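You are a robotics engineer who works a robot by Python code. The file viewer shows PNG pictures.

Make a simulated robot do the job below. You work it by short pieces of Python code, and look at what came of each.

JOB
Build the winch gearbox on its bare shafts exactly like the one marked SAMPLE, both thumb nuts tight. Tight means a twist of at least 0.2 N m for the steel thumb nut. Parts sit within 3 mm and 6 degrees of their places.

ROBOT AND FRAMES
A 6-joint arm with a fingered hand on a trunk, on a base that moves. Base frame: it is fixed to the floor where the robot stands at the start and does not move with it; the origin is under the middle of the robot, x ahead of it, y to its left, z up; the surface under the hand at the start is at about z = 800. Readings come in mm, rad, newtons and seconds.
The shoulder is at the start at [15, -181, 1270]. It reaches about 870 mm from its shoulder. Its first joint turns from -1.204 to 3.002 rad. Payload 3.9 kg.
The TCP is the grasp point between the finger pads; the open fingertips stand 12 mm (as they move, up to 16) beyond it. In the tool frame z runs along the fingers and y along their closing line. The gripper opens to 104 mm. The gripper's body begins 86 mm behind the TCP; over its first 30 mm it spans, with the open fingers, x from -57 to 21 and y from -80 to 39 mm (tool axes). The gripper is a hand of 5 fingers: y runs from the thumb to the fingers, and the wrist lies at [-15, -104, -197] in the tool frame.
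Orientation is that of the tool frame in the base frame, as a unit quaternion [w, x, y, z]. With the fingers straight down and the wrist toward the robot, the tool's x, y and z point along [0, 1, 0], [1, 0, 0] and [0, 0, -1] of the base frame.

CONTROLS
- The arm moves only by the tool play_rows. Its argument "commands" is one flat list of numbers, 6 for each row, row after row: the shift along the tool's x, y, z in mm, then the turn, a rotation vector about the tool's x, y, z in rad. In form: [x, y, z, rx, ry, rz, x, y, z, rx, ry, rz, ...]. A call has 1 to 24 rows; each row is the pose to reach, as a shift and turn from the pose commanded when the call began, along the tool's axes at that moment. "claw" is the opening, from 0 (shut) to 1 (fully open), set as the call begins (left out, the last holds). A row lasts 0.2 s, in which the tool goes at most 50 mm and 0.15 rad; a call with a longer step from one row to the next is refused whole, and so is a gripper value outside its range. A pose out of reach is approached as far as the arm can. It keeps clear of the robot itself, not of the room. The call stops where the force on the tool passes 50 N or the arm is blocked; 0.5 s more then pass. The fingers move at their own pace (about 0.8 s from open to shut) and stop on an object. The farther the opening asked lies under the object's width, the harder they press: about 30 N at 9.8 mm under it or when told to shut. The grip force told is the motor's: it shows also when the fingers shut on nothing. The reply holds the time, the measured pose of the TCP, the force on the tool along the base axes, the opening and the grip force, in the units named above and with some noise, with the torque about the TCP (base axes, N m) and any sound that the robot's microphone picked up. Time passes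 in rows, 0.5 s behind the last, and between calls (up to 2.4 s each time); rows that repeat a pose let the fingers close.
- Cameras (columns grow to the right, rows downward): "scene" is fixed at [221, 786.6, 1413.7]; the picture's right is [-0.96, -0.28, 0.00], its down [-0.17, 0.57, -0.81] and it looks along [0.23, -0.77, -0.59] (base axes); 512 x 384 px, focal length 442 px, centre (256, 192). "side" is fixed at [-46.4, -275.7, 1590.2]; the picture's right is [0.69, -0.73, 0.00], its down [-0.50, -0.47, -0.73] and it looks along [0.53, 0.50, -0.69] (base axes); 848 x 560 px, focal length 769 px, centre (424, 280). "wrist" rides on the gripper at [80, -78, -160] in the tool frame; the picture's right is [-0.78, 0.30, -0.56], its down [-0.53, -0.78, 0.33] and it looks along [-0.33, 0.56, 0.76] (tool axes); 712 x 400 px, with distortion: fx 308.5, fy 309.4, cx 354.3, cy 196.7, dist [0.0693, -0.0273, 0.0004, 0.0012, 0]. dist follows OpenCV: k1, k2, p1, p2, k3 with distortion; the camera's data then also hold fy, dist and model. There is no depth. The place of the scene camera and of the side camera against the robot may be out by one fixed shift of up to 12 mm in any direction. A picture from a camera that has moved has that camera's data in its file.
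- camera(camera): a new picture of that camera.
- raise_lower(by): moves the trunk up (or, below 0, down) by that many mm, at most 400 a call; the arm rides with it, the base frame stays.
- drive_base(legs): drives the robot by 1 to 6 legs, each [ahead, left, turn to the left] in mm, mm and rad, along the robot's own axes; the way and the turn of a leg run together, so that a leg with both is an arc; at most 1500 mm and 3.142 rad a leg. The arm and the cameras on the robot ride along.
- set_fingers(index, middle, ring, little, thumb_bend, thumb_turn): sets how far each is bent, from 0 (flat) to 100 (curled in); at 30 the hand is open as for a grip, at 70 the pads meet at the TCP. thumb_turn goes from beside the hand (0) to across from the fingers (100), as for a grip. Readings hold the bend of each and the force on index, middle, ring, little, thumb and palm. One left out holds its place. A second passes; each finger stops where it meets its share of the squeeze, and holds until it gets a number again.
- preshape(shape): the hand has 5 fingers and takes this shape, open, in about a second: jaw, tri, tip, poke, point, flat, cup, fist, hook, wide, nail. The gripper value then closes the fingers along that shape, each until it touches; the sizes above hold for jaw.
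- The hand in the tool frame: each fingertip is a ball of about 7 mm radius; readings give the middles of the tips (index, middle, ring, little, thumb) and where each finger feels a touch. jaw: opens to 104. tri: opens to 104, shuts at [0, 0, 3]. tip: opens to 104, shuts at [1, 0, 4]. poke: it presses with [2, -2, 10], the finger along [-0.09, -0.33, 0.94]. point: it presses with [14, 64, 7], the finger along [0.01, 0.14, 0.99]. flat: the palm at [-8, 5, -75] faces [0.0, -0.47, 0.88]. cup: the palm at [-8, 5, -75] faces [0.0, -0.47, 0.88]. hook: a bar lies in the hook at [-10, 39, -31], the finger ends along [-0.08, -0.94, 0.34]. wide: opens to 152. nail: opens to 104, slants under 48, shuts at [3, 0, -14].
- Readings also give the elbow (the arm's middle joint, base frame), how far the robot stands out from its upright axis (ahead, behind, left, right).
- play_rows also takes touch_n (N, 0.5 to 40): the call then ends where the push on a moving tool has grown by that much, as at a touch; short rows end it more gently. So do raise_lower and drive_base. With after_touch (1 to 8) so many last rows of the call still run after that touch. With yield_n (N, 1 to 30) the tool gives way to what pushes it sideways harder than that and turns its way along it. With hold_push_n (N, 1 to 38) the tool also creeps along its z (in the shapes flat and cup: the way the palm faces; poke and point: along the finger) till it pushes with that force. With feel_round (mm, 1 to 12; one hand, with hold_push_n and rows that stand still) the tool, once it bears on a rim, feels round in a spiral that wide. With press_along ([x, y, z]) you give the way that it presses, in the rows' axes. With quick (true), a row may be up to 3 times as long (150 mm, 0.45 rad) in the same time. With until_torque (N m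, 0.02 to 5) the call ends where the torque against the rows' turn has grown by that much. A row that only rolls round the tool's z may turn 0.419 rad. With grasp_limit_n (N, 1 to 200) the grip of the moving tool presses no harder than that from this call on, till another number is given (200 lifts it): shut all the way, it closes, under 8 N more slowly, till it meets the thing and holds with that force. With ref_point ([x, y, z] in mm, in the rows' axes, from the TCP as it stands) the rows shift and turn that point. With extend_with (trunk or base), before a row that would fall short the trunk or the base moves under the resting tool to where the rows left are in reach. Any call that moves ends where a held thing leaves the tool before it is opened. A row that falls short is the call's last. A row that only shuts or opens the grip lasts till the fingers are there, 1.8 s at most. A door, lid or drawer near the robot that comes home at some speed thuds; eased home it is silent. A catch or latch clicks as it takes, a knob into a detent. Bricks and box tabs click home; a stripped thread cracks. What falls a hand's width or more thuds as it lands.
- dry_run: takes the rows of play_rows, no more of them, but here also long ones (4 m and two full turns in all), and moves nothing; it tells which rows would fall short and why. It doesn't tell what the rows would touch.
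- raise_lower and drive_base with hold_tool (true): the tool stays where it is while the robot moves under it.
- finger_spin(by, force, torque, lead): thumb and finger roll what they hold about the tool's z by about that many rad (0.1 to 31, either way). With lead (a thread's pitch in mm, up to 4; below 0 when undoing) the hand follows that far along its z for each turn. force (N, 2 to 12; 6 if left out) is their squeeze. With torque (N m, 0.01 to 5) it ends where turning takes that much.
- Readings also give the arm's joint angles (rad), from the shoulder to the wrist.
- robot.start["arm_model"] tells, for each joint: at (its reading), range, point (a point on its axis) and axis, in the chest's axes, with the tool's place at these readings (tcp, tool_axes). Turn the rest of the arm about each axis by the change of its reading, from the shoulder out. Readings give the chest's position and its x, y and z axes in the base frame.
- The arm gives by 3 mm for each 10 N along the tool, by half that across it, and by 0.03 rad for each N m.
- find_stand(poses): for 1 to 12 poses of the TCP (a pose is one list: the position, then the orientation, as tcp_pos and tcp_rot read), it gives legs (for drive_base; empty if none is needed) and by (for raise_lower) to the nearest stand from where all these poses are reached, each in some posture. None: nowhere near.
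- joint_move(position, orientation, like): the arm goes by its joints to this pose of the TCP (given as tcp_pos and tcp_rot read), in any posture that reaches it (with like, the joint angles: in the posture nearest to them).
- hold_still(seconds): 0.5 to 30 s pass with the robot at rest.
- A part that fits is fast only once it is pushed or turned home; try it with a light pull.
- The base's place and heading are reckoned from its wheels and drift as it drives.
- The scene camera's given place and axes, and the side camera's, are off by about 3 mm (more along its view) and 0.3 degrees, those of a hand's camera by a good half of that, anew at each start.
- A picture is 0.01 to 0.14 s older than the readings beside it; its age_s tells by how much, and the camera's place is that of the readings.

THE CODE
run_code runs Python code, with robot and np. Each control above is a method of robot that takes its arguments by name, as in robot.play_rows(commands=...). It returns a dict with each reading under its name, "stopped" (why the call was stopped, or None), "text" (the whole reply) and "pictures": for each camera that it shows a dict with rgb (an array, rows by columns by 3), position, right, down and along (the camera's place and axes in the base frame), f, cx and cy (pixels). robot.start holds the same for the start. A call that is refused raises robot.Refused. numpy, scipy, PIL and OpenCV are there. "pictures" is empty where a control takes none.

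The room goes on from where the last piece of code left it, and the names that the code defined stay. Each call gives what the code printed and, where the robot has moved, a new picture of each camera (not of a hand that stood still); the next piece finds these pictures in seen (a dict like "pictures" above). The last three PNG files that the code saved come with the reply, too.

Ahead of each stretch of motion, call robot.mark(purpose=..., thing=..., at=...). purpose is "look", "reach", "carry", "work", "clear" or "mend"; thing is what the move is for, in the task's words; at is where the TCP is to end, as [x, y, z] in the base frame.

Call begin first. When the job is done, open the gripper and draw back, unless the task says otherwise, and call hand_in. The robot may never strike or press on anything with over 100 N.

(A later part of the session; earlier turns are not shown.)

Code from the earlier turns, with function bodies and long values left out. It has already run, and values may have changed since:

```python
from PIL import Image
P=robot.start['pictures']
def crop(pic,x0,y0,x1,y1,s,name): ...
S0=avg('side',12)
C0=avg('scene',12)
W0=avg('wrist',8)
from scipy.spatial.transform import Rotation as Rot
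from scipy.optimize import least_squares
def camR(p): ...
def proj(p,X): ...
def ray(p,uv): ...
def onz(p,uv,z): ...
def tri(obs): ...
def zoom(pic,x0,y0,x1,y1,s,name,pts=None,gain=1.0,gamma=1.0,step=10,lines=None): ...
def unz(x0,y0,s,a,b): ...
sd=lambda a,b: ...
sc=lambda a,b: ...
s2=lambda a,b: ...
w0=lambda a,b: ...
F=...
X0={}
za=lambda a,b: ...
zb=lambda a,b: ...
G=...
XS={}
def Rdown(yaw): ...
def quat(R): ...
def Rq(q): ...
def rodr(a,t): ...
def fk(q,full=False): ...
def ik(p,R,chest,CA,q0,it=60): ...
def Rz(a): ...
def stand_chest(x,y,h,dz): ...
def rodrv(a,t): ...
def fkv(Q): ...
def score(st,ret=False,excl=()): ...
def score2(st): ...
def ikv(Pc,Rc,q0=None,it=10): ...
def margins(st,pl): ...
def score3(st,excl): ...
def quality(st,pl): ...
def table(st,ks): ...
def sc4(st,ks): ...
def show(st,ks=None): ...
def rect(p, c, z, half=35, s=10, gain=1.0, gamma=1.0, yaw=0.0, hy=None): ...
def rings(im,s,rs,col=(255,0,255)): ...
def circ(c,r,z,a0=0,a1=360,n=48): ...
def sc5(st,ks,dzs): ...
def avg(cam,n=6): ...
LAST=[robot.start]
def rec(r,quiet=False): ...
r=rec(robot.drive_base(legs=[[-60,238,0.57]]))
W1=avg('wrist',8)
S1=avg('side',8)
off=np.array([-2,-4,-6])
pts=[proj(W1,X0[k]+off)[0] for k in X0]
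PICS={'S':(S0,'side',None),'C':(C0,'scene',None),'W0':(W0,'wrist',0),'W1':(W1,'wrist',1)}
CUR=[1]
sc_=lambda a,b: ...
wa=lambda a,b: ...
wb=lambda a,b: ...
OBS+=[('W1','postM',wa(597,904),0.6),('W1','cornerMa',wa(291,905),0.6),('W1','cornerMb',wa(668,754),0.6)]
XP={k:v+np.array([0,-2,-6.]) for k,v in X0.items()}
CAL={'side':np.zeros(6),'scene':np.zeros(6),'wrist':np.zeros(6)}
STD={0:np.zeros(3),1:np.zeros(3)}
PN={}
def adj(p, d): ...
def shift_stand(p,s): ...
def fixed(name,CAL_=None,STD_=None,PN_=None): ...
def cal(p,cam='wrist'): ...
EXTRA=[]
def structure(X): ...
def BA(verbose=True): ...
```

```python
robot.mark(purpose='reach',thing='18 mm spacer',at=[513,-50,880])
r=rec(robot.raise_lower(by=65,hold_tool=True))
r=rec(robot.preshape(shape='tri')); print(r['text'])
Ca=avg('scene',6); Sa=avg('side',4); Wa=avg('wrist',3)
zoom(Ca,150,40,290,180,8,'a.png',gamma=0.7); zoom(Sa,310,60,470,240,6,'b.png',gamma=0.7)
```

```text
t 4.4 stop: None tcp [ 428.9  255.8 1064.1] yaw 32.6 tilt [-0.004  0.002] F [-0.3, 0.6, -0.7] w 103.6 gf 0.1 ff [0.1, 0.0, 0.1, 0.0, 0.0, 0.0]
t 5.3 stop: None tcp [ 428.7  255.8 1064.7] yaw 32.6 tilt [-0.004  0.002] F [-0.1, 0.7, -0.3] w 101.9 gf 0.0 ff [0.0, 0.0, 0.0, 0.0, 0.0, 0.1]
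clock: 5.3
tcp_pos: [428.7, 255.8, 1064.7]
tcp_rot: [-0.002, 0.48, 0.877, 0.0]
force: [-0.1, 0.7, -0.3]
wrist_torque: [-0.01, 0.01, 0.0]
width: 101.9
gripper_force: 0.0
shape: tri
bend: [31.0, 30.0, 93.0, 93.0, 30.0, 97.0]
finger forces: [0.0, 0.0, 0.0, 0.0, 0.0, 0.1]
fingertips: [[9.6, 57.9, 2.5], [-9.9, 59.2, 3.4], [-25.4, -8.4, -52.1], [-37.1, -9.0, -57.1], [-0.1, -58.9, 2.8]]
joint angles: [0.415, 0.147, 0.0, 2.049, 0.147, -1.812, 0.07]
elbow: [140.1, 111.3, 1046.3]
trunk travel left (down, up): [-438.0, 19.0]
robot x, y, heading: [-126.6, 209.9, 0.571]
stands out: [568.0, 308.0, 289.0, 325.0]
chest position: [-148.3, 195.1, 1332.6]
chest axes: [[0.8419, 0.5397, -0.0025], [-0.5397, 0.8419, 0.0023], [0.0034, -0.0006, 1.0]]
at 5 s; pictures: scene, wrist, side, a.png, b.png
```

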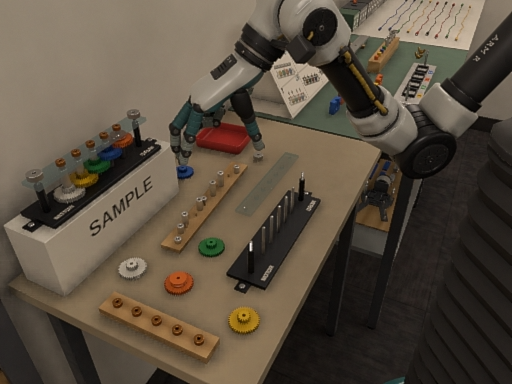

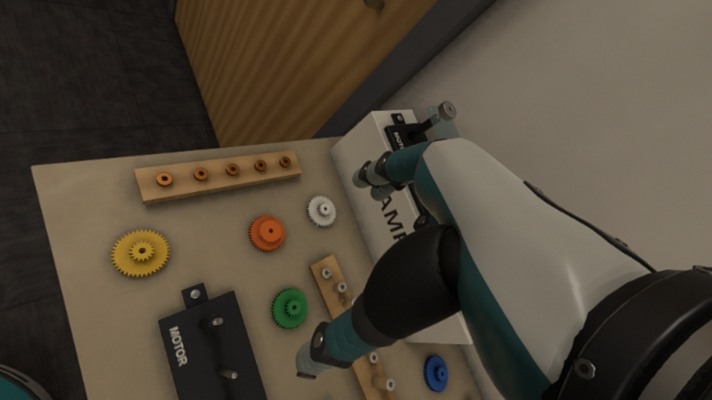

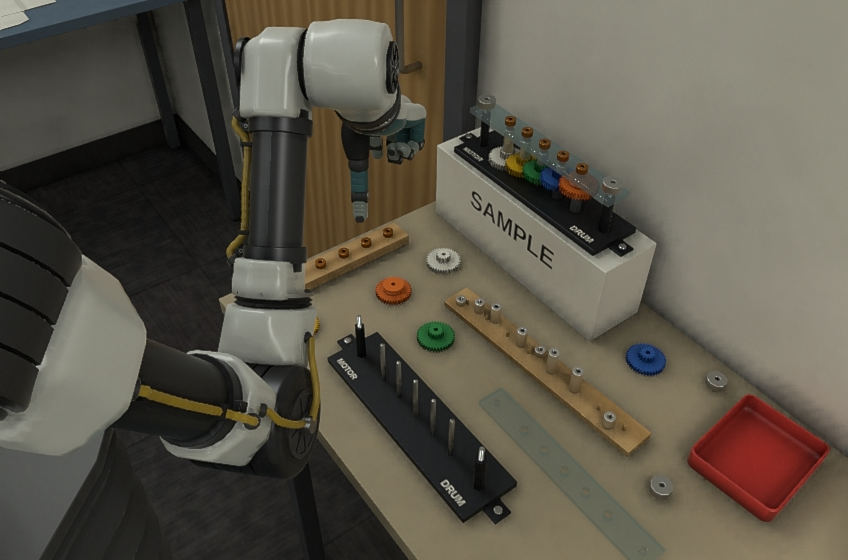

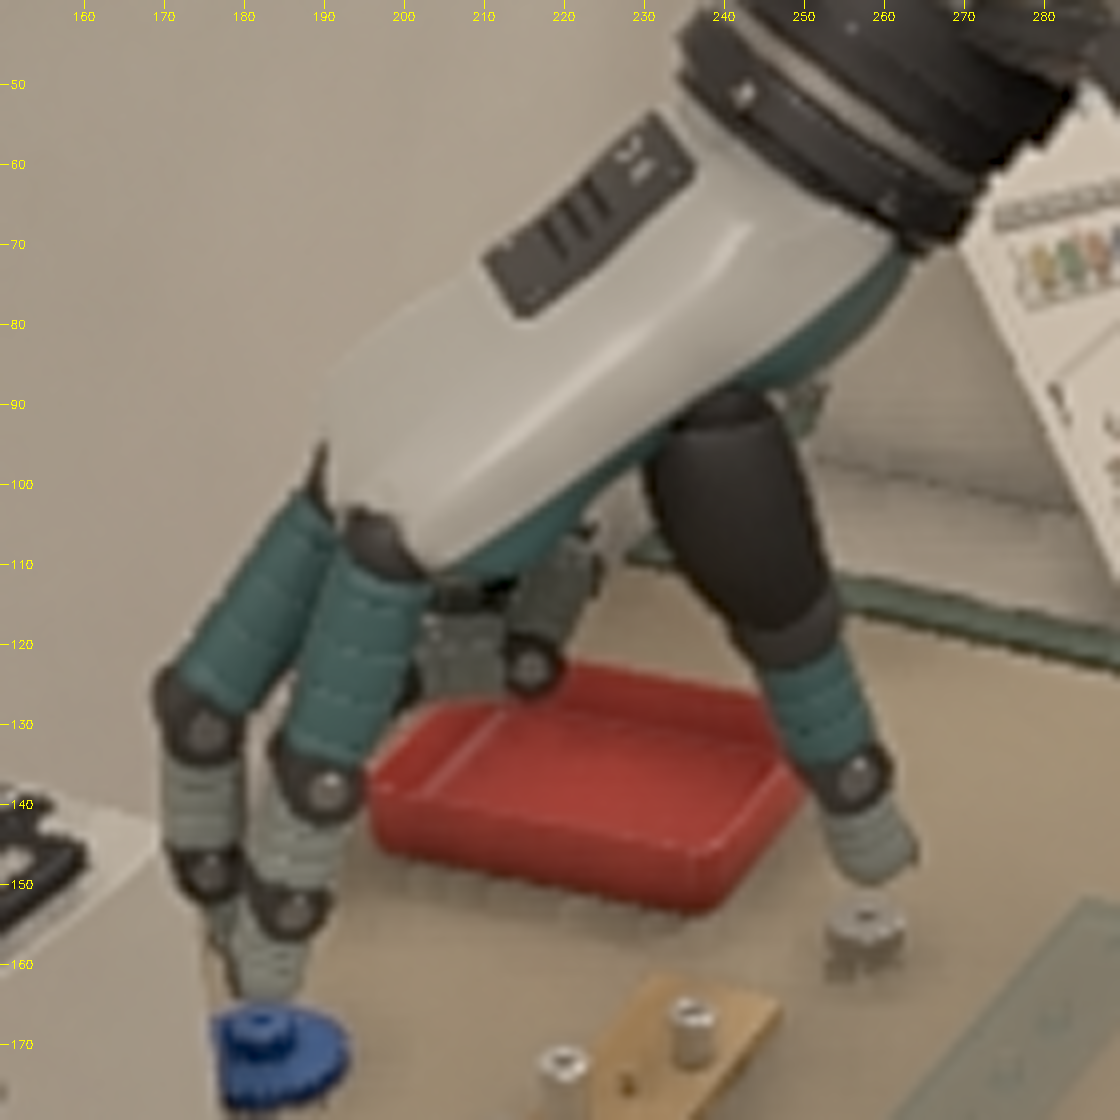

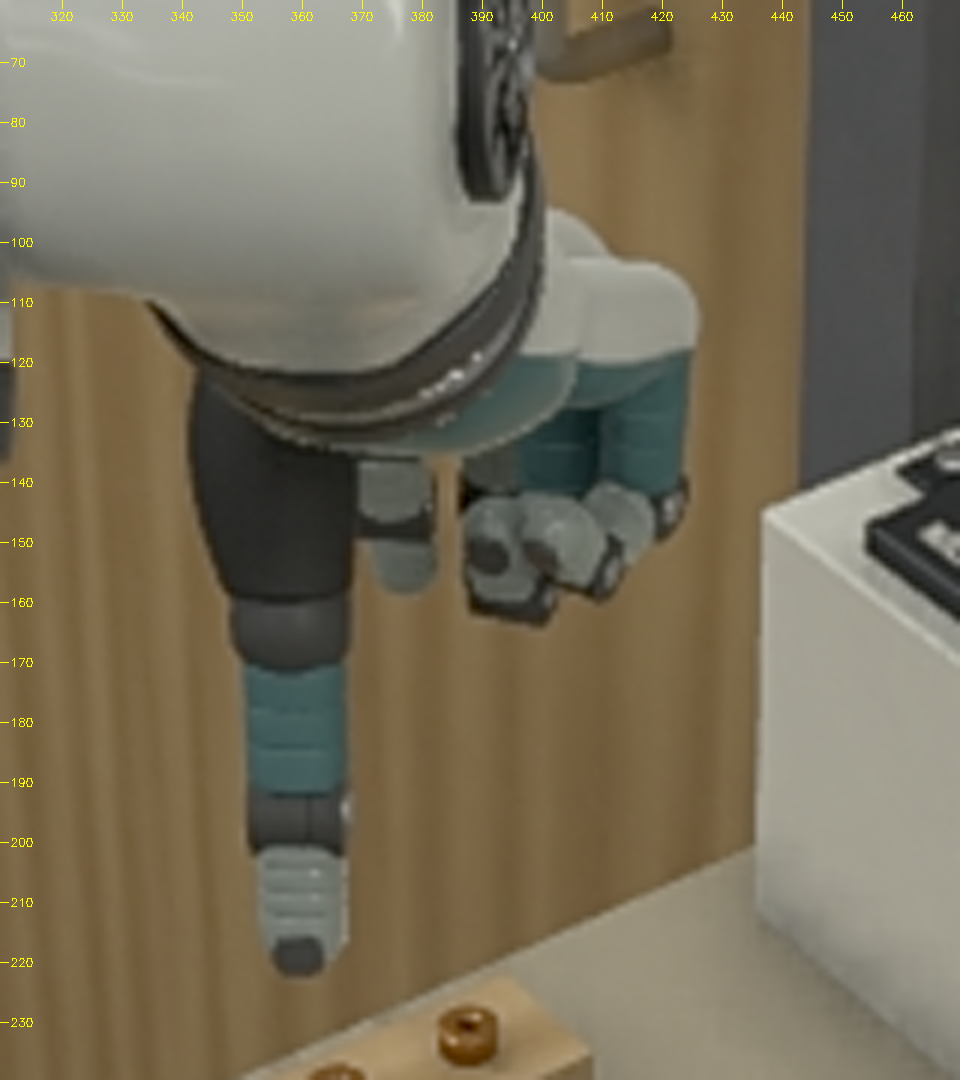

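```python
def pose():
    r=LAST[0]; return np.array(r['tcp_pos'],float),Rq(r['tcp_rot'])
def yaw_of(R): return np.degrees(np.arctan2(R[1,1],R[0,1]))
def plan(wps,yaw=None,v=220,blend=30,R1=None,wmax=0.11,yspan=(0.0,1.0),nmin=2,acc=500):
    p0,R0=pose(); P=[p0]+[np.array(w,float) for w in wps]
    if R1 is None: R1=R0 if yaw is None else Rdown(np.radians(yaw))
    pts=[P[0]]
    for i in range(1,len(P)-1):
        a,b,c=P[i-1],P[i],P[i+1]; la,lc=np.linalg.norm(b-a),np.linalg.norm(c-b)
        bl=blend[i-1] if hasattr(blend,'__len__') else blend
        ra=min(bl,la*(0.9 if i==1 else 0.5)); rc=min(bl*1.5,lc*(0.9 if i==len(P)-2 else 0.5))
        if i==len(P)-2: ra,rc=min(bl*1.5,la*(0.9 if i==1 else 0.5)),min(bl,lc*0.9)
        s=b+(a-b)/la*ra; e=b+(c-b)/lc*rc
        for t in np.linspace(0,1,15): pts.append((1-t)**2*s+2*t*(1-t)*b+t*t*e)
    pts.append(P[-1]); pts=np.array(pts)
    s=np.r_[0,np.cumsum(np.linalg.norm(np.diff(pts,axis=0),axis=1))]; L=s[-1]
    rv=Rot.from_matrix(R0.T@R1).as_rotvec(); A=np.linalg.norm(rv)
    n=int(np.ceil(max(1.5*L/(v*0.2),np.sqrt(6*L/acc)/0.2,1.5*1.5*A/wmax/(yspan[1]-yspan[0])*0.75,nmin))); n=min(n,24)
    u=np.arange(1,n+1)/n; f=u*u*(3-2*u)
    if L*np.diff(np.r_[0,f]).max()>48: f=0.5*f+0.5*u
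    X=np.stack([np.interp(f*L,s,pts[:,k]) for k in range(3)],1)
    g=np.clip((f-yspan[0])/(yspan[1]-yspan[0]),0,1)
    rows=np.c_[(X-p0)@R0,g[:,None]*rv]
    return rows,X
def go(wps,yaw=None,claw=None,v=220,blend=30,R1=None,hold=0,dry=False,yspan=(0,1),quiet=False,nmin=2,**kw):
    rows,X=plan(wps,yaw,v,blend,R1,yspan=yspan,nmin=nmin)
    for i in range(hold):
        if len(rows)<24: rows=np.vstack([rows,rows[-1]])
    cmd=[float(a) for a in rows.ravel()]
    d=robot.dry_run(commands=cmd)
    if dry: print(len(rows),d['text']); return d
    if 'short' in d['text'] and 'no row' not in d['text'].lower() and 'none' not in d['text'].lower() and not kw.pop('force_',False):
        print('DRY:',d['text']); raise RuntimeError('dry run')
    if claw is not None: kw['claw']=claw
    return rec(robot.play_rows(commands=cmd,**kw),quiet)
def rel(steps,claw=None,quiet=False,**kw):
    # steps: list of [dx,dy,dz(,turn about base z)] from the present commanded pose, base axes
    p0,R0=pose(); rows=[]
    for s_ in steps:
        a=s_[3] if len(s_)>3 else 0
        rows+=list(np.array(s_[:3],float)@R0)+list(np.array([0,0,a])@R0)
    if claw is not None: kw['claw']=claw
    return rec(robot.play_rows(commands=[float(a) for a in rows],**kw),quiet)
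YAW=-12
s=XP['sp8']
d=go([[s[0]-10,s[1]+30,930],[s[0],s[1],868]],yaw=YAW,dry=True,blend=60); print({k:v for k,v in d.items() if k!='pictures'})
```

```text
14 every row is in reach
fingertips at the last pose, as now bent (base frame): [[571.0, -54.0, 868.0], [568.0, -72.0, 867.0], [499.0, -74.0, 923.0], [495.0, -86.0, 928.0], [454.0, -39.0, 869.0]]
{'stopped': None, 'text': 'every row is in reach\nfingertips at the last pose, as now bent (base frame): [[571.0, -54.0, 868.0], [568.0, -72.0, 867.0], [499.0, -74.0, 923.0], [495.0, -86.0, 928.0], [454.0, -39.0, 869.0]]', 'every row is in reach': '', 'fingertips at the last pose, as now bent (base frame)': [[571.0, -54.0, 868.0], [568.0, -72.0, 867.0], [499.0, -74.0, 923.0], [495.0, -86.0, 928.0], [454.0, -39.0, 869.0]]}
at 5 s; pictures: scene, wrist, side
```

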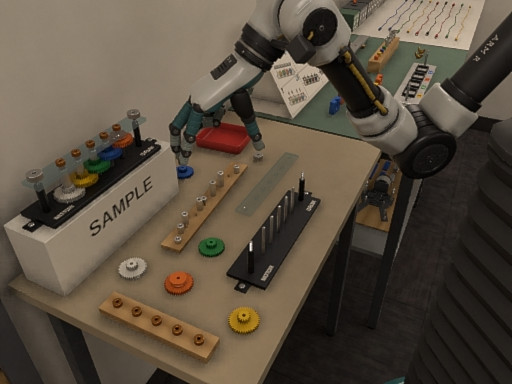

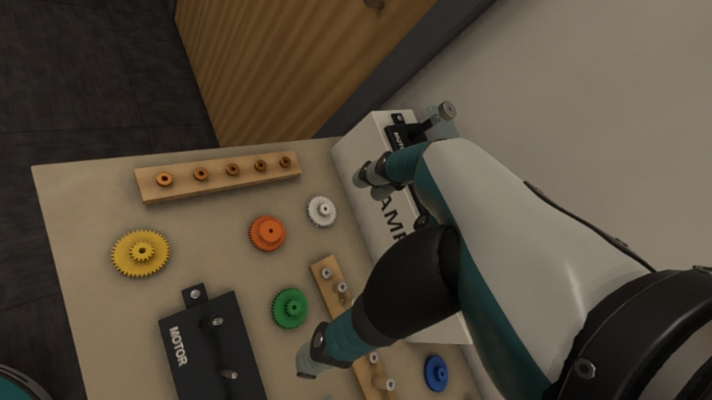

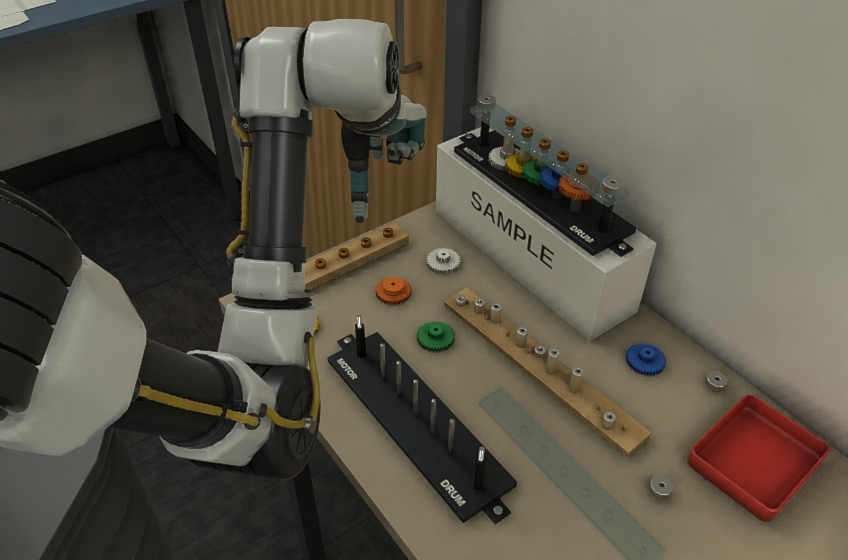

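```python
def go(wps,yaw=None,claw=None,v=220,blend=30,R1=None,hold=0,dry=False,yspan=(0,1),quiet=False,nmin=2,check=True,**kw):
    rows,X=plan(wps,yaw,v,blend,R1,yspan=yspan,nmin=nmin)
    for i in range(hold):
        if len(rows)<24: rows=np.vstack([rows,rows[-1]])
    cmd=[float(a) for a in rows.ravel()]
    if check or dry:
        d=robot.dry_run(commands=cmd)
        if dry: print(len(rows),d['text'].split('\nfingertips')[0]); return d
        if not d['text'].startswith('every row is in reach'): print('DRY:',d['text']); raise RuntimeError('dry run')
    if claw is not None: kw['claw']=claw
    return rec(robot.play_rows(commands=cmd,**kw),quiet)
robot.mark(purpose='reach',thing='18 mm spacer',at=[float(s[0]),float(s[1]),826.5])
r=go([[s[0]-10,s[1]+30,930],[s[0],s[1],868]],yaw=YAW,blend=60,claw=0.33); print(r['text'])
W2=avg('wrist',6)
zoom(W2,220,160,420,340,6,'a.png',pts=[proj(cal(W2),XP[k])[0] for k in XP],step=20,gamma=0.8)
```

```text
t 9.5 stop: None tcp [512.5 -51.7 871.5] yaw -11.9 tilt [ 0.001 -0.004] F [0.6, 0.3, 0.4] w 35.7 gf 0.0 ff [0.0, 0.1, 0.0, 0.1, 0.0, 0.0]
clock: 9.5
tcp_pos: [512.5, -51.7, 871.5]
tcp_rot: [0.002, 0.776, 0.63, -0.001]
force: [0.6, 0.3, 0.4]
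wrist_torque: [0.01, -0.04, -0.02]
width: 35.7
gripper_force: 0.0
shape: tri
bend: [57.0, 57.0, 95.0, 96.0, 56.0, 100.0]
finger forces: [0.0, 0.1, 0.0, 0.1, 0.0, 0.0]
fingertips: [[9.4, 24.3, 4.4], [-8.4, 24.0, 2.1], [-24.6, -7.6, -54.5], [-37.0, -8.0, -61.5], [-0.6, -24.9, 2.8]]
joint angles: [-0.126, 0.805, 0.0, 1.552, 0.283, -0.998, 0.953]
elbow: [108.0, -134.5, 1103.5]
joints allow a turn about the tool's z of: [1.92, -1.745]
trunk travel left (down, up): [-438.0, 19.0]
robot x, y, heading: [-126.6, 209.9, 0.571]
stands out: [445.0, 308.0, 289.0, 626.0]
chest position: [-148.7, 191.9, 1332.4]
chest axes: [[0.8419, 0.5397, -0.0017], [-0.5397, 0.8419, 0.0039], [0.0035, -0.0023, 1.0]]
Traceback (most recent call last):
  File "code20", line 16, in <module>
    zoom(W2,220,160,420,340,6,'a.png',pts=[proj(cal(W2),XP[k])[0] for k in XP],step=20,gamma=0.8)
    ~~~~^^^^^^^^^^^^^^^^^^^^^^^^^^^^^^^^^^^^^^^^^^^^^^^^^^^^^^^^^^^^^^^^^^^^^^^^^^^^^^^^^^^^^^^^^
  File "code3", line 41, in zoom
    for q in pts: cv2.drawMarker(c,T(*q),(255,0,255),cv2.MARKER_CROSS,9,1)
                  ~~~~~~~~~~~~~~^^^^^^^^^^^^^^^^^^^^^^^^^^^^^^^^^^^^^^^^^^
cv2.error: OpenCV(4.12.0) :-1: error: (-5:Bad argument) in function 'drawMarker'
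> Overload resolution failed:
>  - Can't parse 'position'. Sequence item with index 0 has a wrong type
>  - Can't parse 'position'. Sequence item with index 0 has a wrong type
at 9 s; pictures: scene, wrist, side
```

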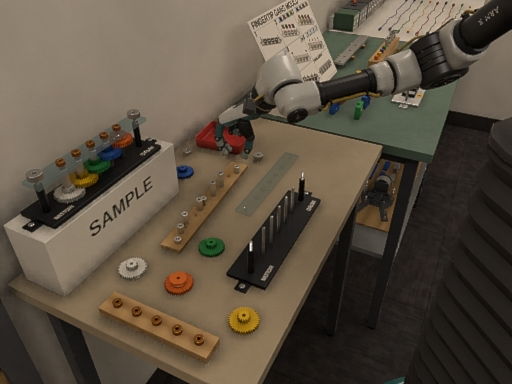

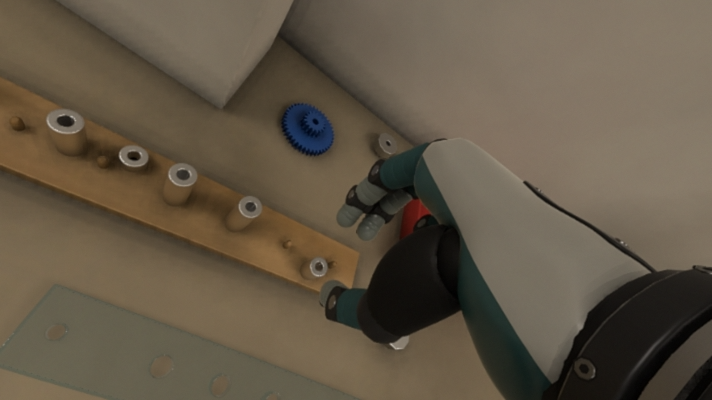

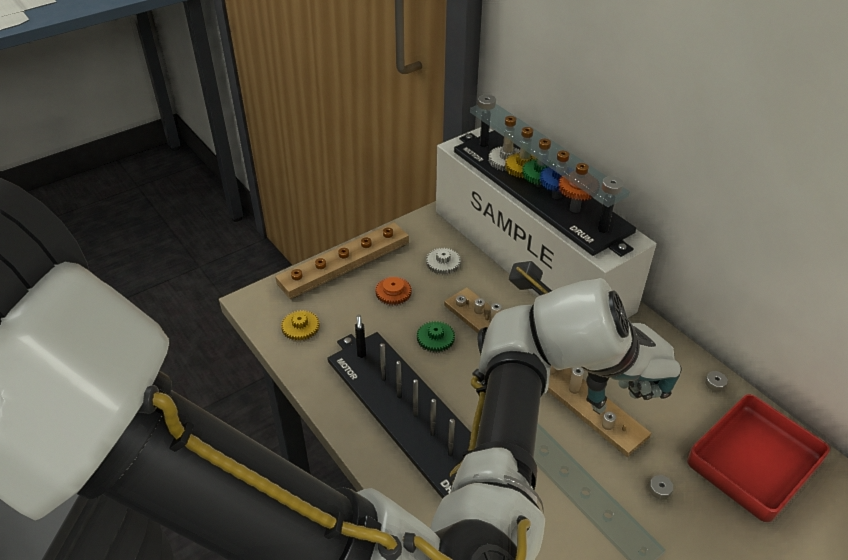

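```python
from scipy.ndimage import map_coordinates, gaussian_filter
_zoom=zoom
def zoom(pic,x0,y0,x1,y1,s,name,pts=None,**kw):
    if pts is not None: pts=[q for q in pts if x0<=q[0]<=x1 and y0<=q[1]<=y1]
    return _zoom(pic,x0,y0,x1,y1,s,name,pts=pts,**kw)
def gray(p,w=(1/3,1/3,1/3)): return p.get('f32',p['rgb']).astype(np.float32)@np.array(w,np.float32)
def fitring(p,c,z,edges,search=3.0,w=(1/3,1/3,1/3),arc=(0,360),d=0.55,cap=40):
    # edges: (radius, sign): sign +1 = brighter inside
    g=gray(p,w); t=np.radians(np.linspace(arc[0],arc[1],48,endpoint=False)); U=np.c_[np.cos(t),np.sin(t)]
    def score(cs):
        tot=np.zeros(len(cs))
        for r_,sg in edges:
            v=[]
            for rr in (r_-d,r_+d):
                X=(cs[:,None,:]+rr*U[None]).reshape(-1,2); uv=proj(p,np.c_[X,np.full(len(X),z)])
                v.append(map_coordinates(g,[uv[:,1],uv[:,0]],order=1,mode='nearest').reshape(len(cs),-1))
            df=v[0]-v[1]; df=np.abs(df) if sg==0 else sg*df
            tot+=(cap*np.tanh(df/cap)).mean(1)
        return tot
    c=np.array(c[:2],float)
    for sr,st in ((search,0.3),(0.4,0.05)):
        a=np.arange(-sr,sr+1e-6,st); cs=c+np.stack(np.meshgrid(a,a),-1).reshape(-1,2); sc=score(cs); c=cs[sc.argmax()]
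    return np.r_[c,z],sc.max()
def tile(p,items,half=12,s=12,name='a.png',gamma=0.8,cols=5):
    ims=[]
    for X,rs in items: ims.append(rings(rect(p,X,X[2],half,s,gamma=gamma),s,rs))
    while len(ims)%cols and len(ims)>cols: ims.append(ims[0]*0)
    im=np.vstack([np.hstack(ims[i:i+cols]) for i in range(0,len(ims),cols)])
    if name: Image.fromarray(im).save(name)
    return im
SPR=[(6.9,1),(3.2,-1)]
PICS['W2']=(W2,'wrist',1); p=cal(W2); it=[]
for k in ['sp4','sp5','sp6','sp7','sp8']:
    X,sc_=fitring(p,XP[k],XP[k][2],SPR); print(k,np.round(X-XP[k],2),round(sc_,1)); it.append((X,[3.2,7])); OBS.append(('W2',k,proj(p,X)[0],0.25))
X,sc_=fitring(p,XP['blue'],XP['blue'][2],[(3.1,-1)],d=0.9); print(X-XP['blue']); it.append((X,[3.1,11.2])); OBS.append(('W2','blue',proj(p,X)[0],0.3))
tile(p,it,cols=6,s=10)
sol=BA(); print({k:np.round(XP[k],1) for k in ['sp8','sp7','sh3']})
```

```text
sp4 [-0.35  0.65  0.  ] 67.3
sp5 [-0.25  0.5   0.  ] 69.4
sp6 [-0.45  0.55  0.  ] 63.6
sp7 [-0.85  0.35  0.  ] 58.7
sp8 [-0.8  -0.85  0.  ] 54.8
[ 0.85 -0.35  0.  ]
S rms 0.14 []
C rms 0.19 [('screwD', [-0.8, -0.0])]
W0 rms 0.28 []
W1 rms 0.12 []
W2 rms 0.09 []
side [-3.8  2.7  9.9] [-0.0006  0.0034  0.0004]
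scene [0.5 8.6 0.9] [0.0013 0.0052 0.0026]
wrist [-0.1  0.4 -0.9] [ 0.0002 -0.0011 -0.0004]
{0: array([-4.429,  3.994,  0.   ]), 1: array([0., 0., 0.])}
{'sp8': array([510.1, -51.2, 831.7]), 'sp7': array([528.1,  10.2, 849.4]), 'sh3': array([363.1, 128.7, 877.4])}
at 9 s; pictures: a.png
```

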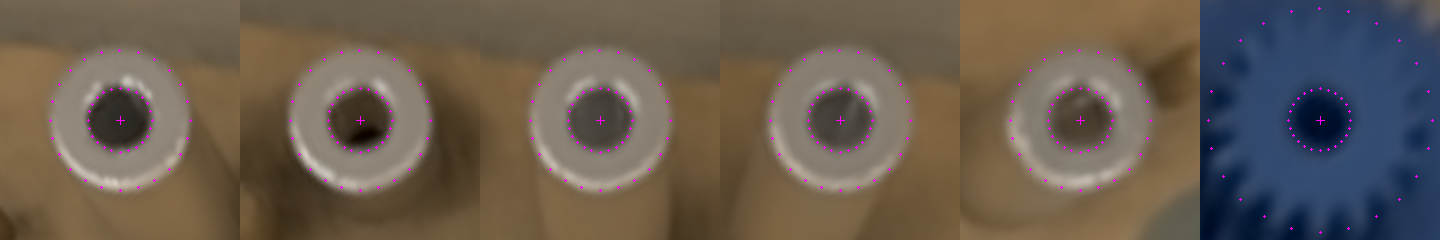

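```python
def ball(p,X,r,n=40):
    d=X-p['position']; d/=np.linalg.norm(d); a=np.cross(d,[0,0,1.]); a/=np.linalg.norm(a); b=np.cross(d,a); t=np.linspace(0,2*np.pi,n)
    return proj(p,X+r*(np.cos(t)[:,None]*a+np.sin(t)[:,None]*b))
def tips(r=None):
    r=r or LAST[0]; return np.array(r['tcp_pos'])+np.array(r['fingertips'])@Rq(r['tcp_rot']).T
p=cal(W2); tp=tips()
print((W2['position']-pose()[0])@pose()[1], camR(W2)@pose()[1])
zoom(W2,295,185,405,325,8,'a.png',lines=[ball(p,tp[i],7) for i in (0,1,4)],gamma=0.7)
```

```text
[  80.51234965  -78.86993437 -160.57532502] [[-0.77612989  0.2968931  -0.55630646]
 [-0.53557444 -0.77604315  0.33304211]
 [-0.33283991  0.55642746  0.76131864]]
at 9 s; pictures: a.png
```

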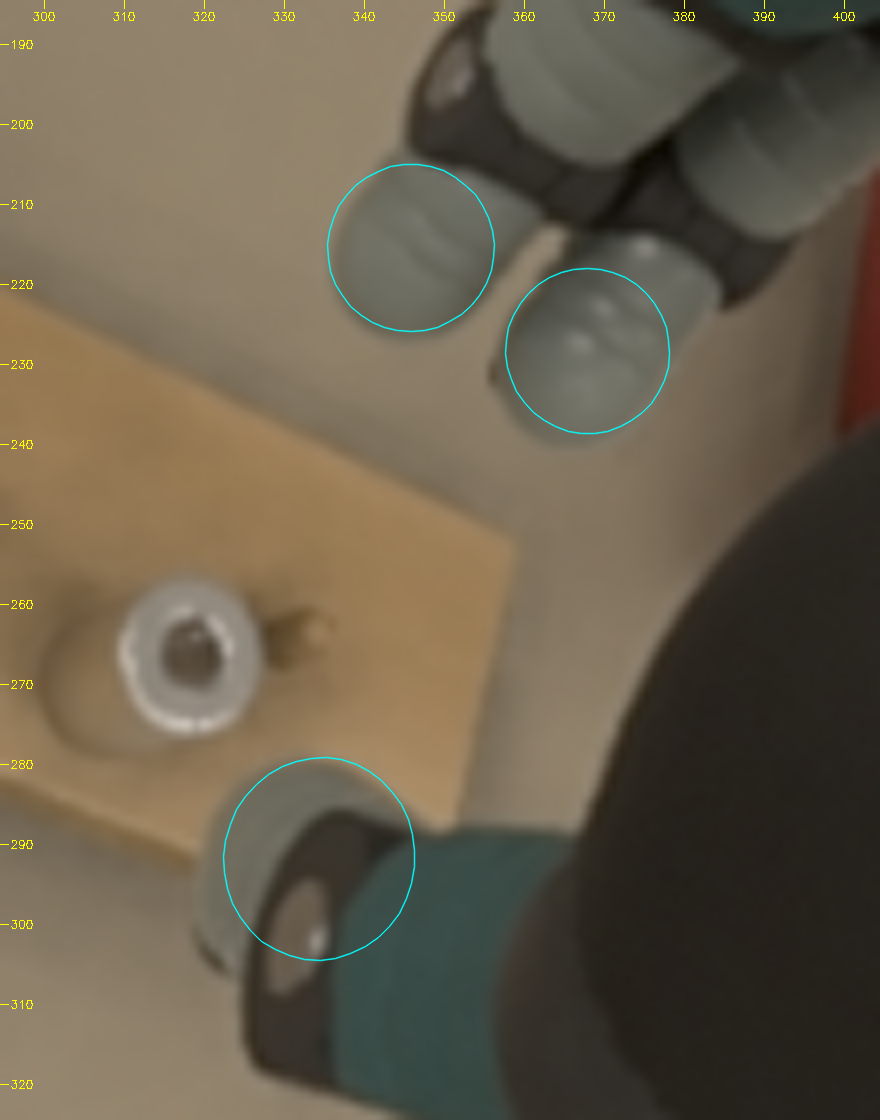

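```python
pr=LAST[0]['pictures']; print(list(pr))
if 'wrist' in pr:
    print(pr['wrist']['position'],W2['position'],pr['wrist']['along'],W2['along'])
    print((pr['wrist']['position']-pose()[0])@pose()[1])
print(seen['wrist']['position'] if 'wrist' in seen else None)
for i in range(3):
    r_=robot.camera(camera='wrist'); print(r_['pictures']['wrist']['position'],r_['pictures']['wrist']['right'],list(r_))
R0_=Rq(robot.start['tcp_rot']); print((P['wrist']['position']-robot.start['tcp_pos'])@R0_, camR(P['wrist'])@R0_, W0['position'])
```

```text
[]
[ 451.7   44.  1031.6]
[ 451.7   44.  1031.6] [ 0.1305 -0.8181  0.56  ] ['stopped', 'text', 'taken', 'pictures']
[ 451.7   44.  1031.6] [ 0.1305 -0.8181  0.56  ] ['stopped', 'text', 'taken', 'pictures']
[ 451.7   44.  1031.6] [ 0.1305 -0.8181  0.56  ] ['stopped', 'text', 'taken', 'pictures']
[  79.5         -78.45230369 -159.77870961] [[-0.7772      0.29432767 -0.55623483]
 [-0.5335     -0.77695743  0.33429923]
 [-0.3338      0.5564545   0.76082892]] [ 413.9 -183.5 1225.7]
at 9 s; pictures: none, as the robot has not moved
```

```python
CAMT=np.array([80.,-78,-160]); 
CMS=[camR(P['wrist'])@R0_, camR(W2)@pose()[1], camR(W1)@Rq([-0.001,0.479,0.878,0.0])]
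def CM():
    u,_,vt=np.linalg.svd(np.mean(CMS,0)); return u@vt
def toolpose(p):
    R=camR(p).T@CM(); return np.array(p['position'])-R@CAMT,R
SN=[]; POSE=[None]
def snap(n=5):
    w=avg('wrist',n); r=LAST[0]; CMS.append(camR(w)@Rq(r['tcp_rot'])); w['read']=r; SN.append(w)
    POSE[0]=(r['clock'],)+toolpose(w); return w
def pose():
    r=LAST[0]
    if POSE[0] is not None and POSE[0][0]==r['clock']: return POSE[0][1].copy(),POSE[0][2].copy()
    return np.array(r['tcp_pos'],float),Rq(r['tcp_rot'])
def intool(p,X):
    a,R=toolpose(p); return (np.array(X)-a)@R
W2['read']=LAST[0]; SN.append(W2); POSE[0]=(LAST[0]['clock'],)+toolpose(W2)
X,_=fitring(cal(W2),XP['sp8'],XP['sp8'][2],SPR); print(X,pose()[0],intool(W2,X))
Rg=Rdown(np.radians(YAW))
tgt=X-Rg@np.array([0.2,1.2,-2.5])
r=go([[tgt[0],tgt[1],tgt[2]+22],tgt],yaw=YAW,v=80,blend=10)
W3=snap(); p=cal(W3); X,sc_=fitring(p,XP['sp8'],XP['sp8'][2],SPR); print(tgt,pose()[0],X,sc_,intool(W3,X),LAST[0]['fingertips'])
tp=pose()[0]+np.array(LAST[0]['fingertips'])@pose()[1].T
zoom(W3,295,185,405,325,6,'a.png',lines=[ball(p,tp[i],7) for i in (0,1,4)]+[proj(p,circ(X,7,X[2])),proj(p,circ(X,7,X[2]-18))],gamma=0.7)
```

```text
[510.34801444 -51.54007614 831.67499458] [511.94083966 -50.95847428 872.10727477] [-0.71350805 -1.51841148 40.43303065]
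t 10.9 stop: None tcp [509.1 -51.6 826.5] yaw -12.3 tilt [-0.003  0.007] F [0.7, 0.0, 0.1] w 35.7 gf 0.1 ff [0.0, 0.0, 0.0, 0.1, 0.0, 0.0]
[509.13265498 -51.48621163 829.17499458] [508.29826394 -53.19366875 827.2440779 ] [510.04801444 -52.49007614 831.67499458] 42.1037654876709 [ 1.08756957  1.53082626 -4.43434949] [[9.4, 24.3, 4.4], [-8.4, 24.0, 2.1], [-24.6, -7.6, -54.5], [-37.0, -8.0, -61.5], [-0.6, -24.9, 2.8]]
at 11 s; pictures: scene, wrist, side, a.png
```

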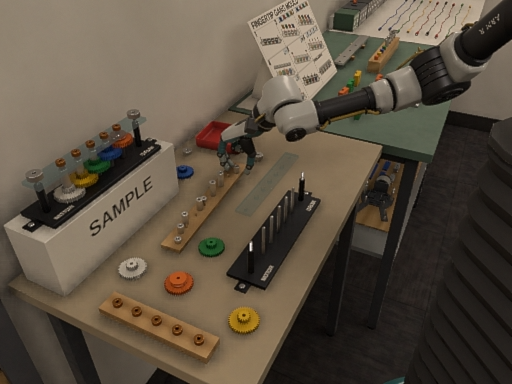

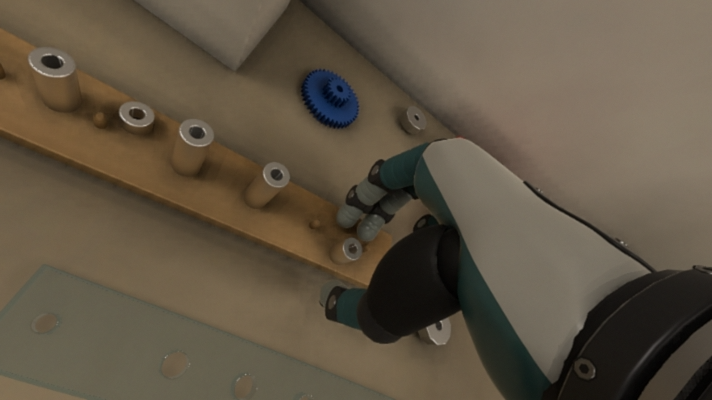

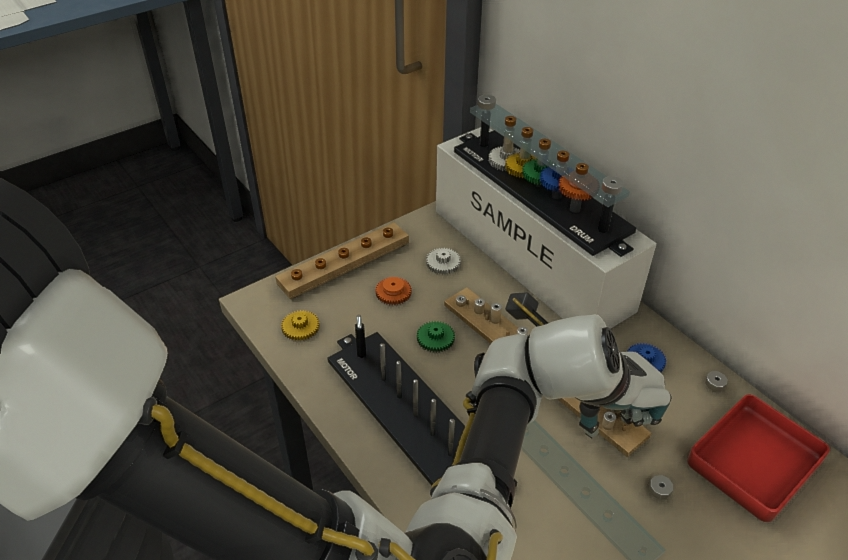

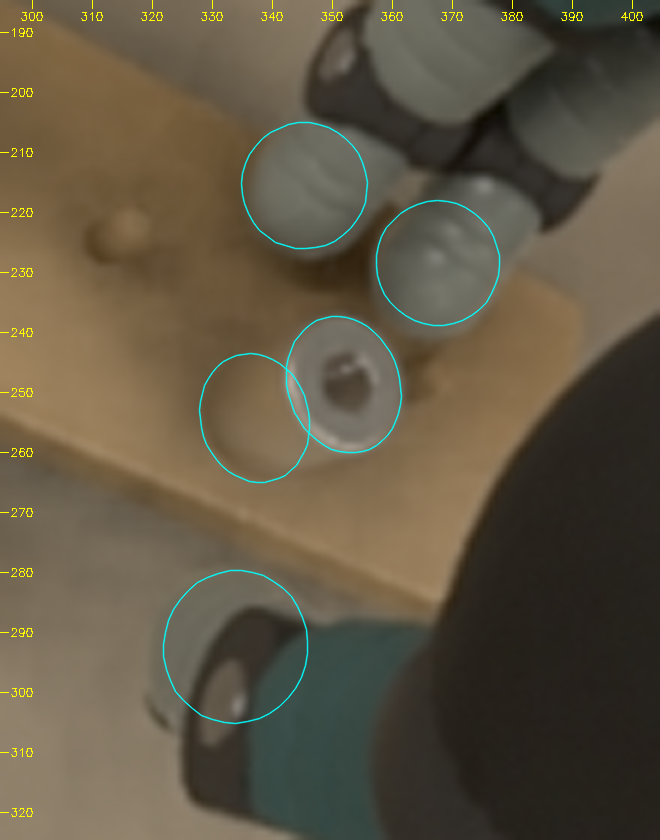

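```python
PICS['W3']=(W3,'wrist',1); p=cal(W3)
for k in ['sp4','sp5','sp6','sp7','sp8']:
    X,sc_=fitring(p,XP[k],XP[k][2],SPR); print(k,np.round(X-XP[k],2),round(sc_,1)); OBS.append(('W3',k,proj(p,X)[0],0.25))
X,sc_=fitring(p,XP['blue'],XP['blue'][2],[(3.1,-1)],d=0.9); OBS.append(('W3','blue',proj(p,X)[0],0.3))
r=rec(robot.play_rows(commands=[0.6,0,0,0,0,0]*4,claw=0.0,grasp_limit_n=12)); print(r['text'])
W4=snap(); p=cal(W4)
tp=pose()[0]+np.array(LAST[0]['fingertips'])@pose()[1].T
zoom(W4,295,195,405,305,6,'a.png',lines=[ball(p,tp[i],7) for i in (0,1,4)],gamma=0.7)
```

```text
sp4 [-0.05 -2.35  0.  ] 64.0
sp5 [-0.05 -2.15  0.  ] 69.2
sp6 [-0.15 -2.05  0.  ] 65.3
sp7 [-0.2  -1.65  0.  ] 64.0
sp8 [-0.1 -1.3  0. ] 42.1
t 13.5 stop: None tcp [509.4 -51.5 827. ] yaw -12.3 tilt [-0.003  0.007] F [0.9, -1.4, -0.2] w 6.3 gf 12.0 ff [5.6, 4.9, 0.0, 0.0, 10.1, 0.0]
clock: 13.5
tcp_pos: [509.4, -51.5, 827.0]
tcp_rot: [-0.004, 0.779, 0.627, 0.001]
force: [0.9, -1.4, -0.2]
mean force: [-0.1, 0.25, -0.44]
wrist_torque: [0.0, 0.01, -0.03]
width: 6.3
gripper_force: 12.0
shape: tri
bend: [70.0, 71.0, 100.0, 100.0, 66.0, 100.0]
finger forces: [5.6, 4.9, 0.0, 0.0, 10.1, 0.0]
fingertips: [[8.8, 7.3, 4.4], [-10.0, 5.5, 3.1], [-25.3, -7.8, -61.8], [-35.6, -9.1, -67.5], [-0.3, -12.5, 1.9]]
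touch: [[6.7, 3.9, 3.7], [-7.3, 3.5, 3.4], -, -, [0.6, -7.3, 2.3]]
joint angles: [-0.084, 0.705, 0.0, 1.421, 0.22, -0.909, 0.906]
elbow: [100.0, -111.8, 1080.7]
joints allow a turn about the tool's z of: [1.745, -1.571]
trunk travel left (down, up): [-438.0, 19.0]
robot x, y, heading: [-126.6, 209.9, 0.571]
stands out: [435.0, 308.0, 289.0, 626.0]
chest position: [-148.8, 191.9, 1332.4]
chest axes: [[0.8419, 0.5397, -0.0017], [-0.5397, 0.8419, 0.0038], [0.0035, -0.0023, 1.0]]
at 13 s; pictures: scene, wrist, side, a.png
```

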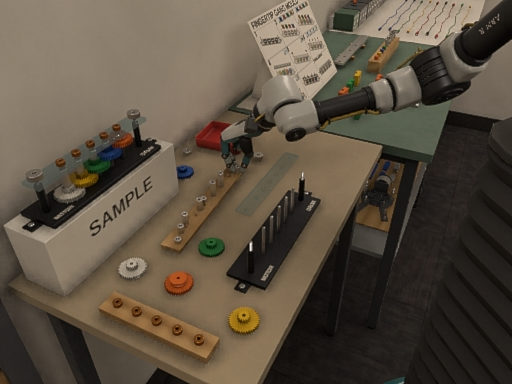

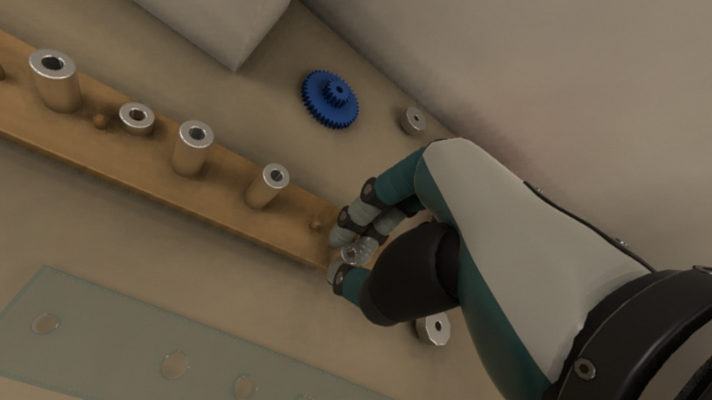

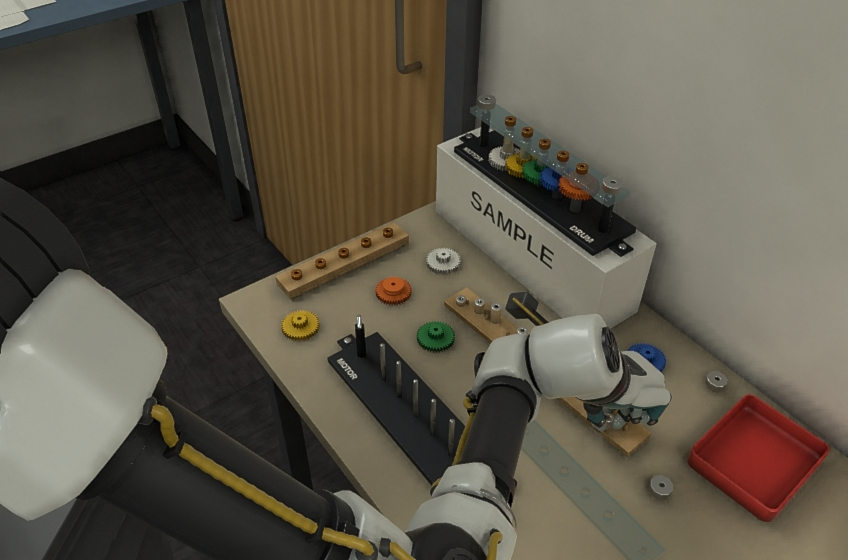

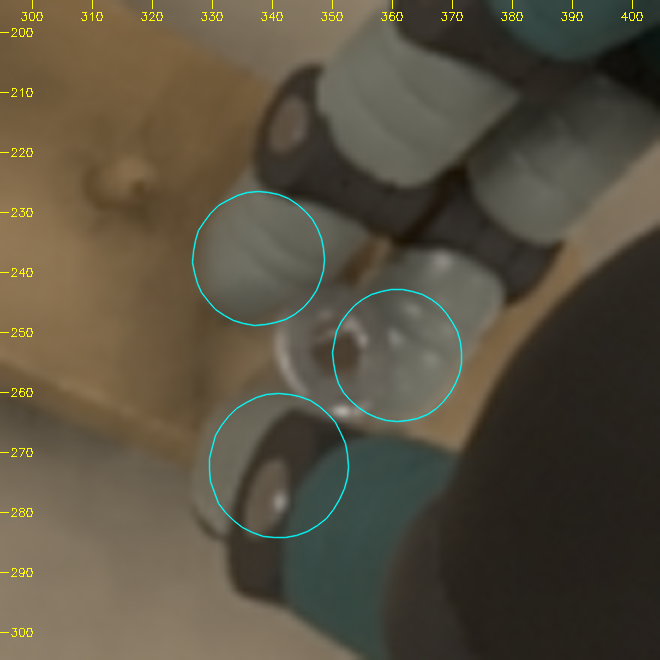

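```python
def circum(r=None):
    t=np.array((r or LAST[0])['fingertips'])[[0,1,4],:2]; A=2*(t[1:]-t[0]); b=(t[1:]**2).sum(1)-(t[0]**2).sum(); c=np.linalg.solve(A,b); return c,np.linalg.norm(t[0]-c)
print(circum())
s=XP['sh3']; p0,_=pose()
robot.mark(purpose='carry',thing='18 mm spacer',at=[float(s[0]),float(s[1]),858.])
r=go([[p0[0],p0[1],915],[s[0]+0.7,s[1],915],[s[0]+0.7,s[1],909]],yaw=YAW,v=180,blend=[35,5])
print(r['fingertips'],circum(),r['joint angles'])
W5=snap(6); p=cal(W5)
zoom(W5,60,130,400,330,4,'a.png',pts=[proj(p,XP[k])[0] for k in XP],gamma=0.7,step=20)
```

```text
(array([ 0.07812342, -0.68262238]), np.float64(11.823425524934246))
t 16.5 stop: None tcp [363.8 130.8 908. ] yaw -12.2 tilt [0.    0.003] F [-0.9, 0.1, -0.6] w 6.5 gf 12.0 ff [6.8, 6.7, 0.0, 0.1, 9.6, 0.0]
[[8.8, 7.3, 4.4], [-9.5, 5.7, 3.4], [-24.9, -5.0, -64.7], [-36.9, -6.4, -70.0], [0.7, -10.7, 2.9]] (array([0.1874289, 0.353157 ]), np.float64(11.065035414646056)) [-0.138, 0.143, 0.0, 2.059, -0.325, -1.464, 0.794]
at 16 s; pictures: scene, wrist, side, a.png
```

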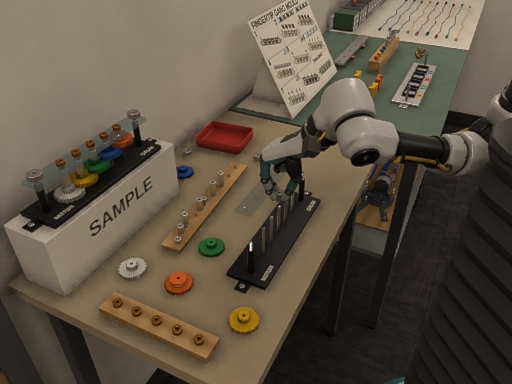

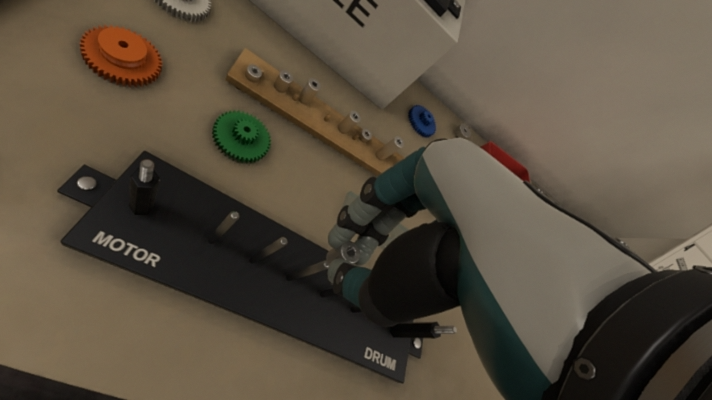

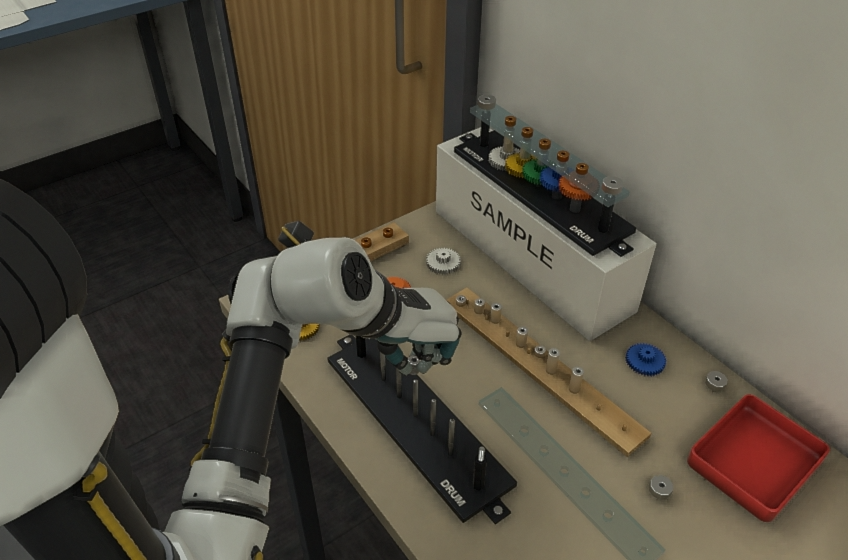

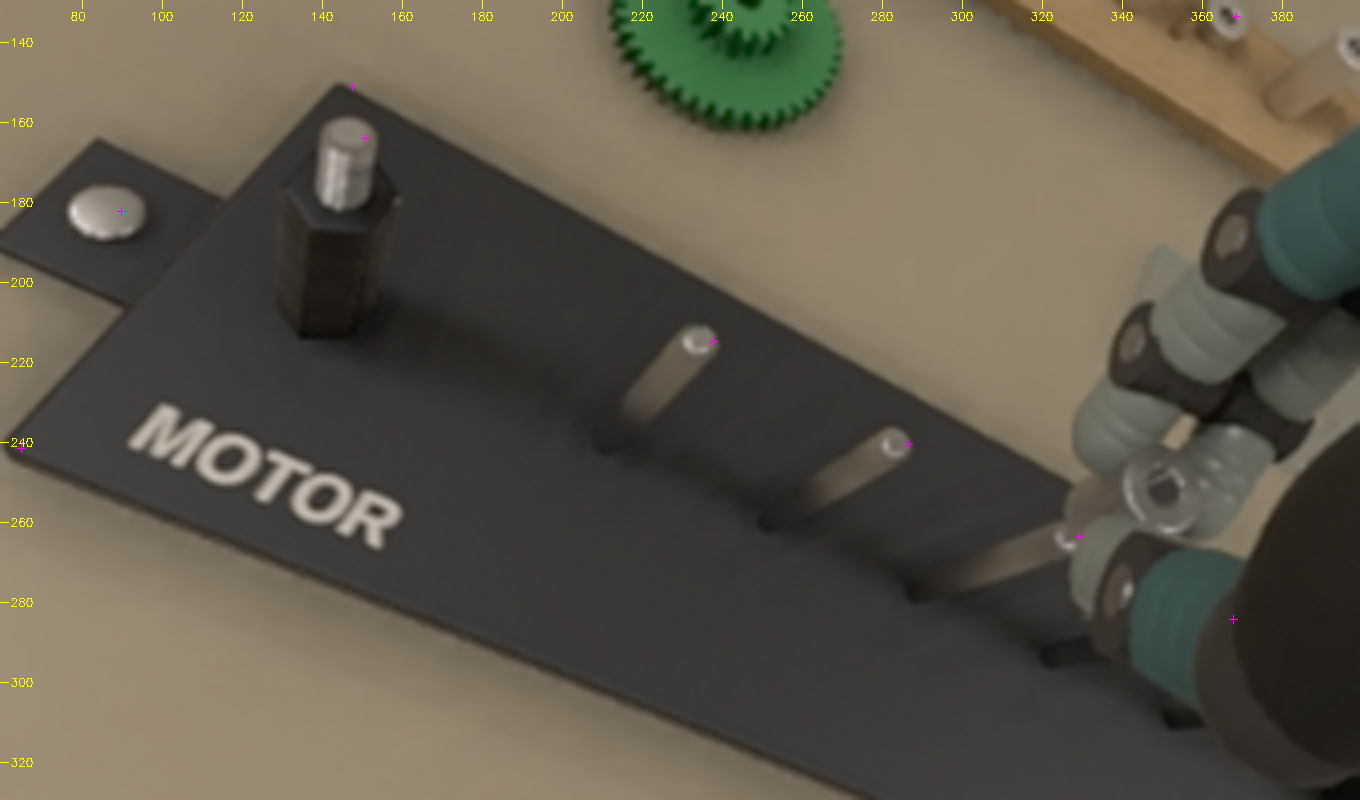

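```python
S5=avg('side',8); C5=avg('scene',8)
a=zoom(W5,215,200,375,290,9,None,gamma=0.7)
Image.fromarray(a).save('a.png')
b1_=zoom(W5,120,140,175,220,8,None,gamma=0.7); b2_=zoom(W5,355,315,465,395,8,None,gamma=0.7)
Image.fromarray(np.hstack([b1_,b2_])).save('b.png')
c1=zoom(S5,385,340,445,410,10,None,gamma=0.7); c2=zoom(C5,255,175,305,225,14,None,gamma=0.7)
Image.fromarray(np.hstack([c1,c2])).save('c.png')
```

```text
at 16 s; pictures: a.png, b.png, c.png
```

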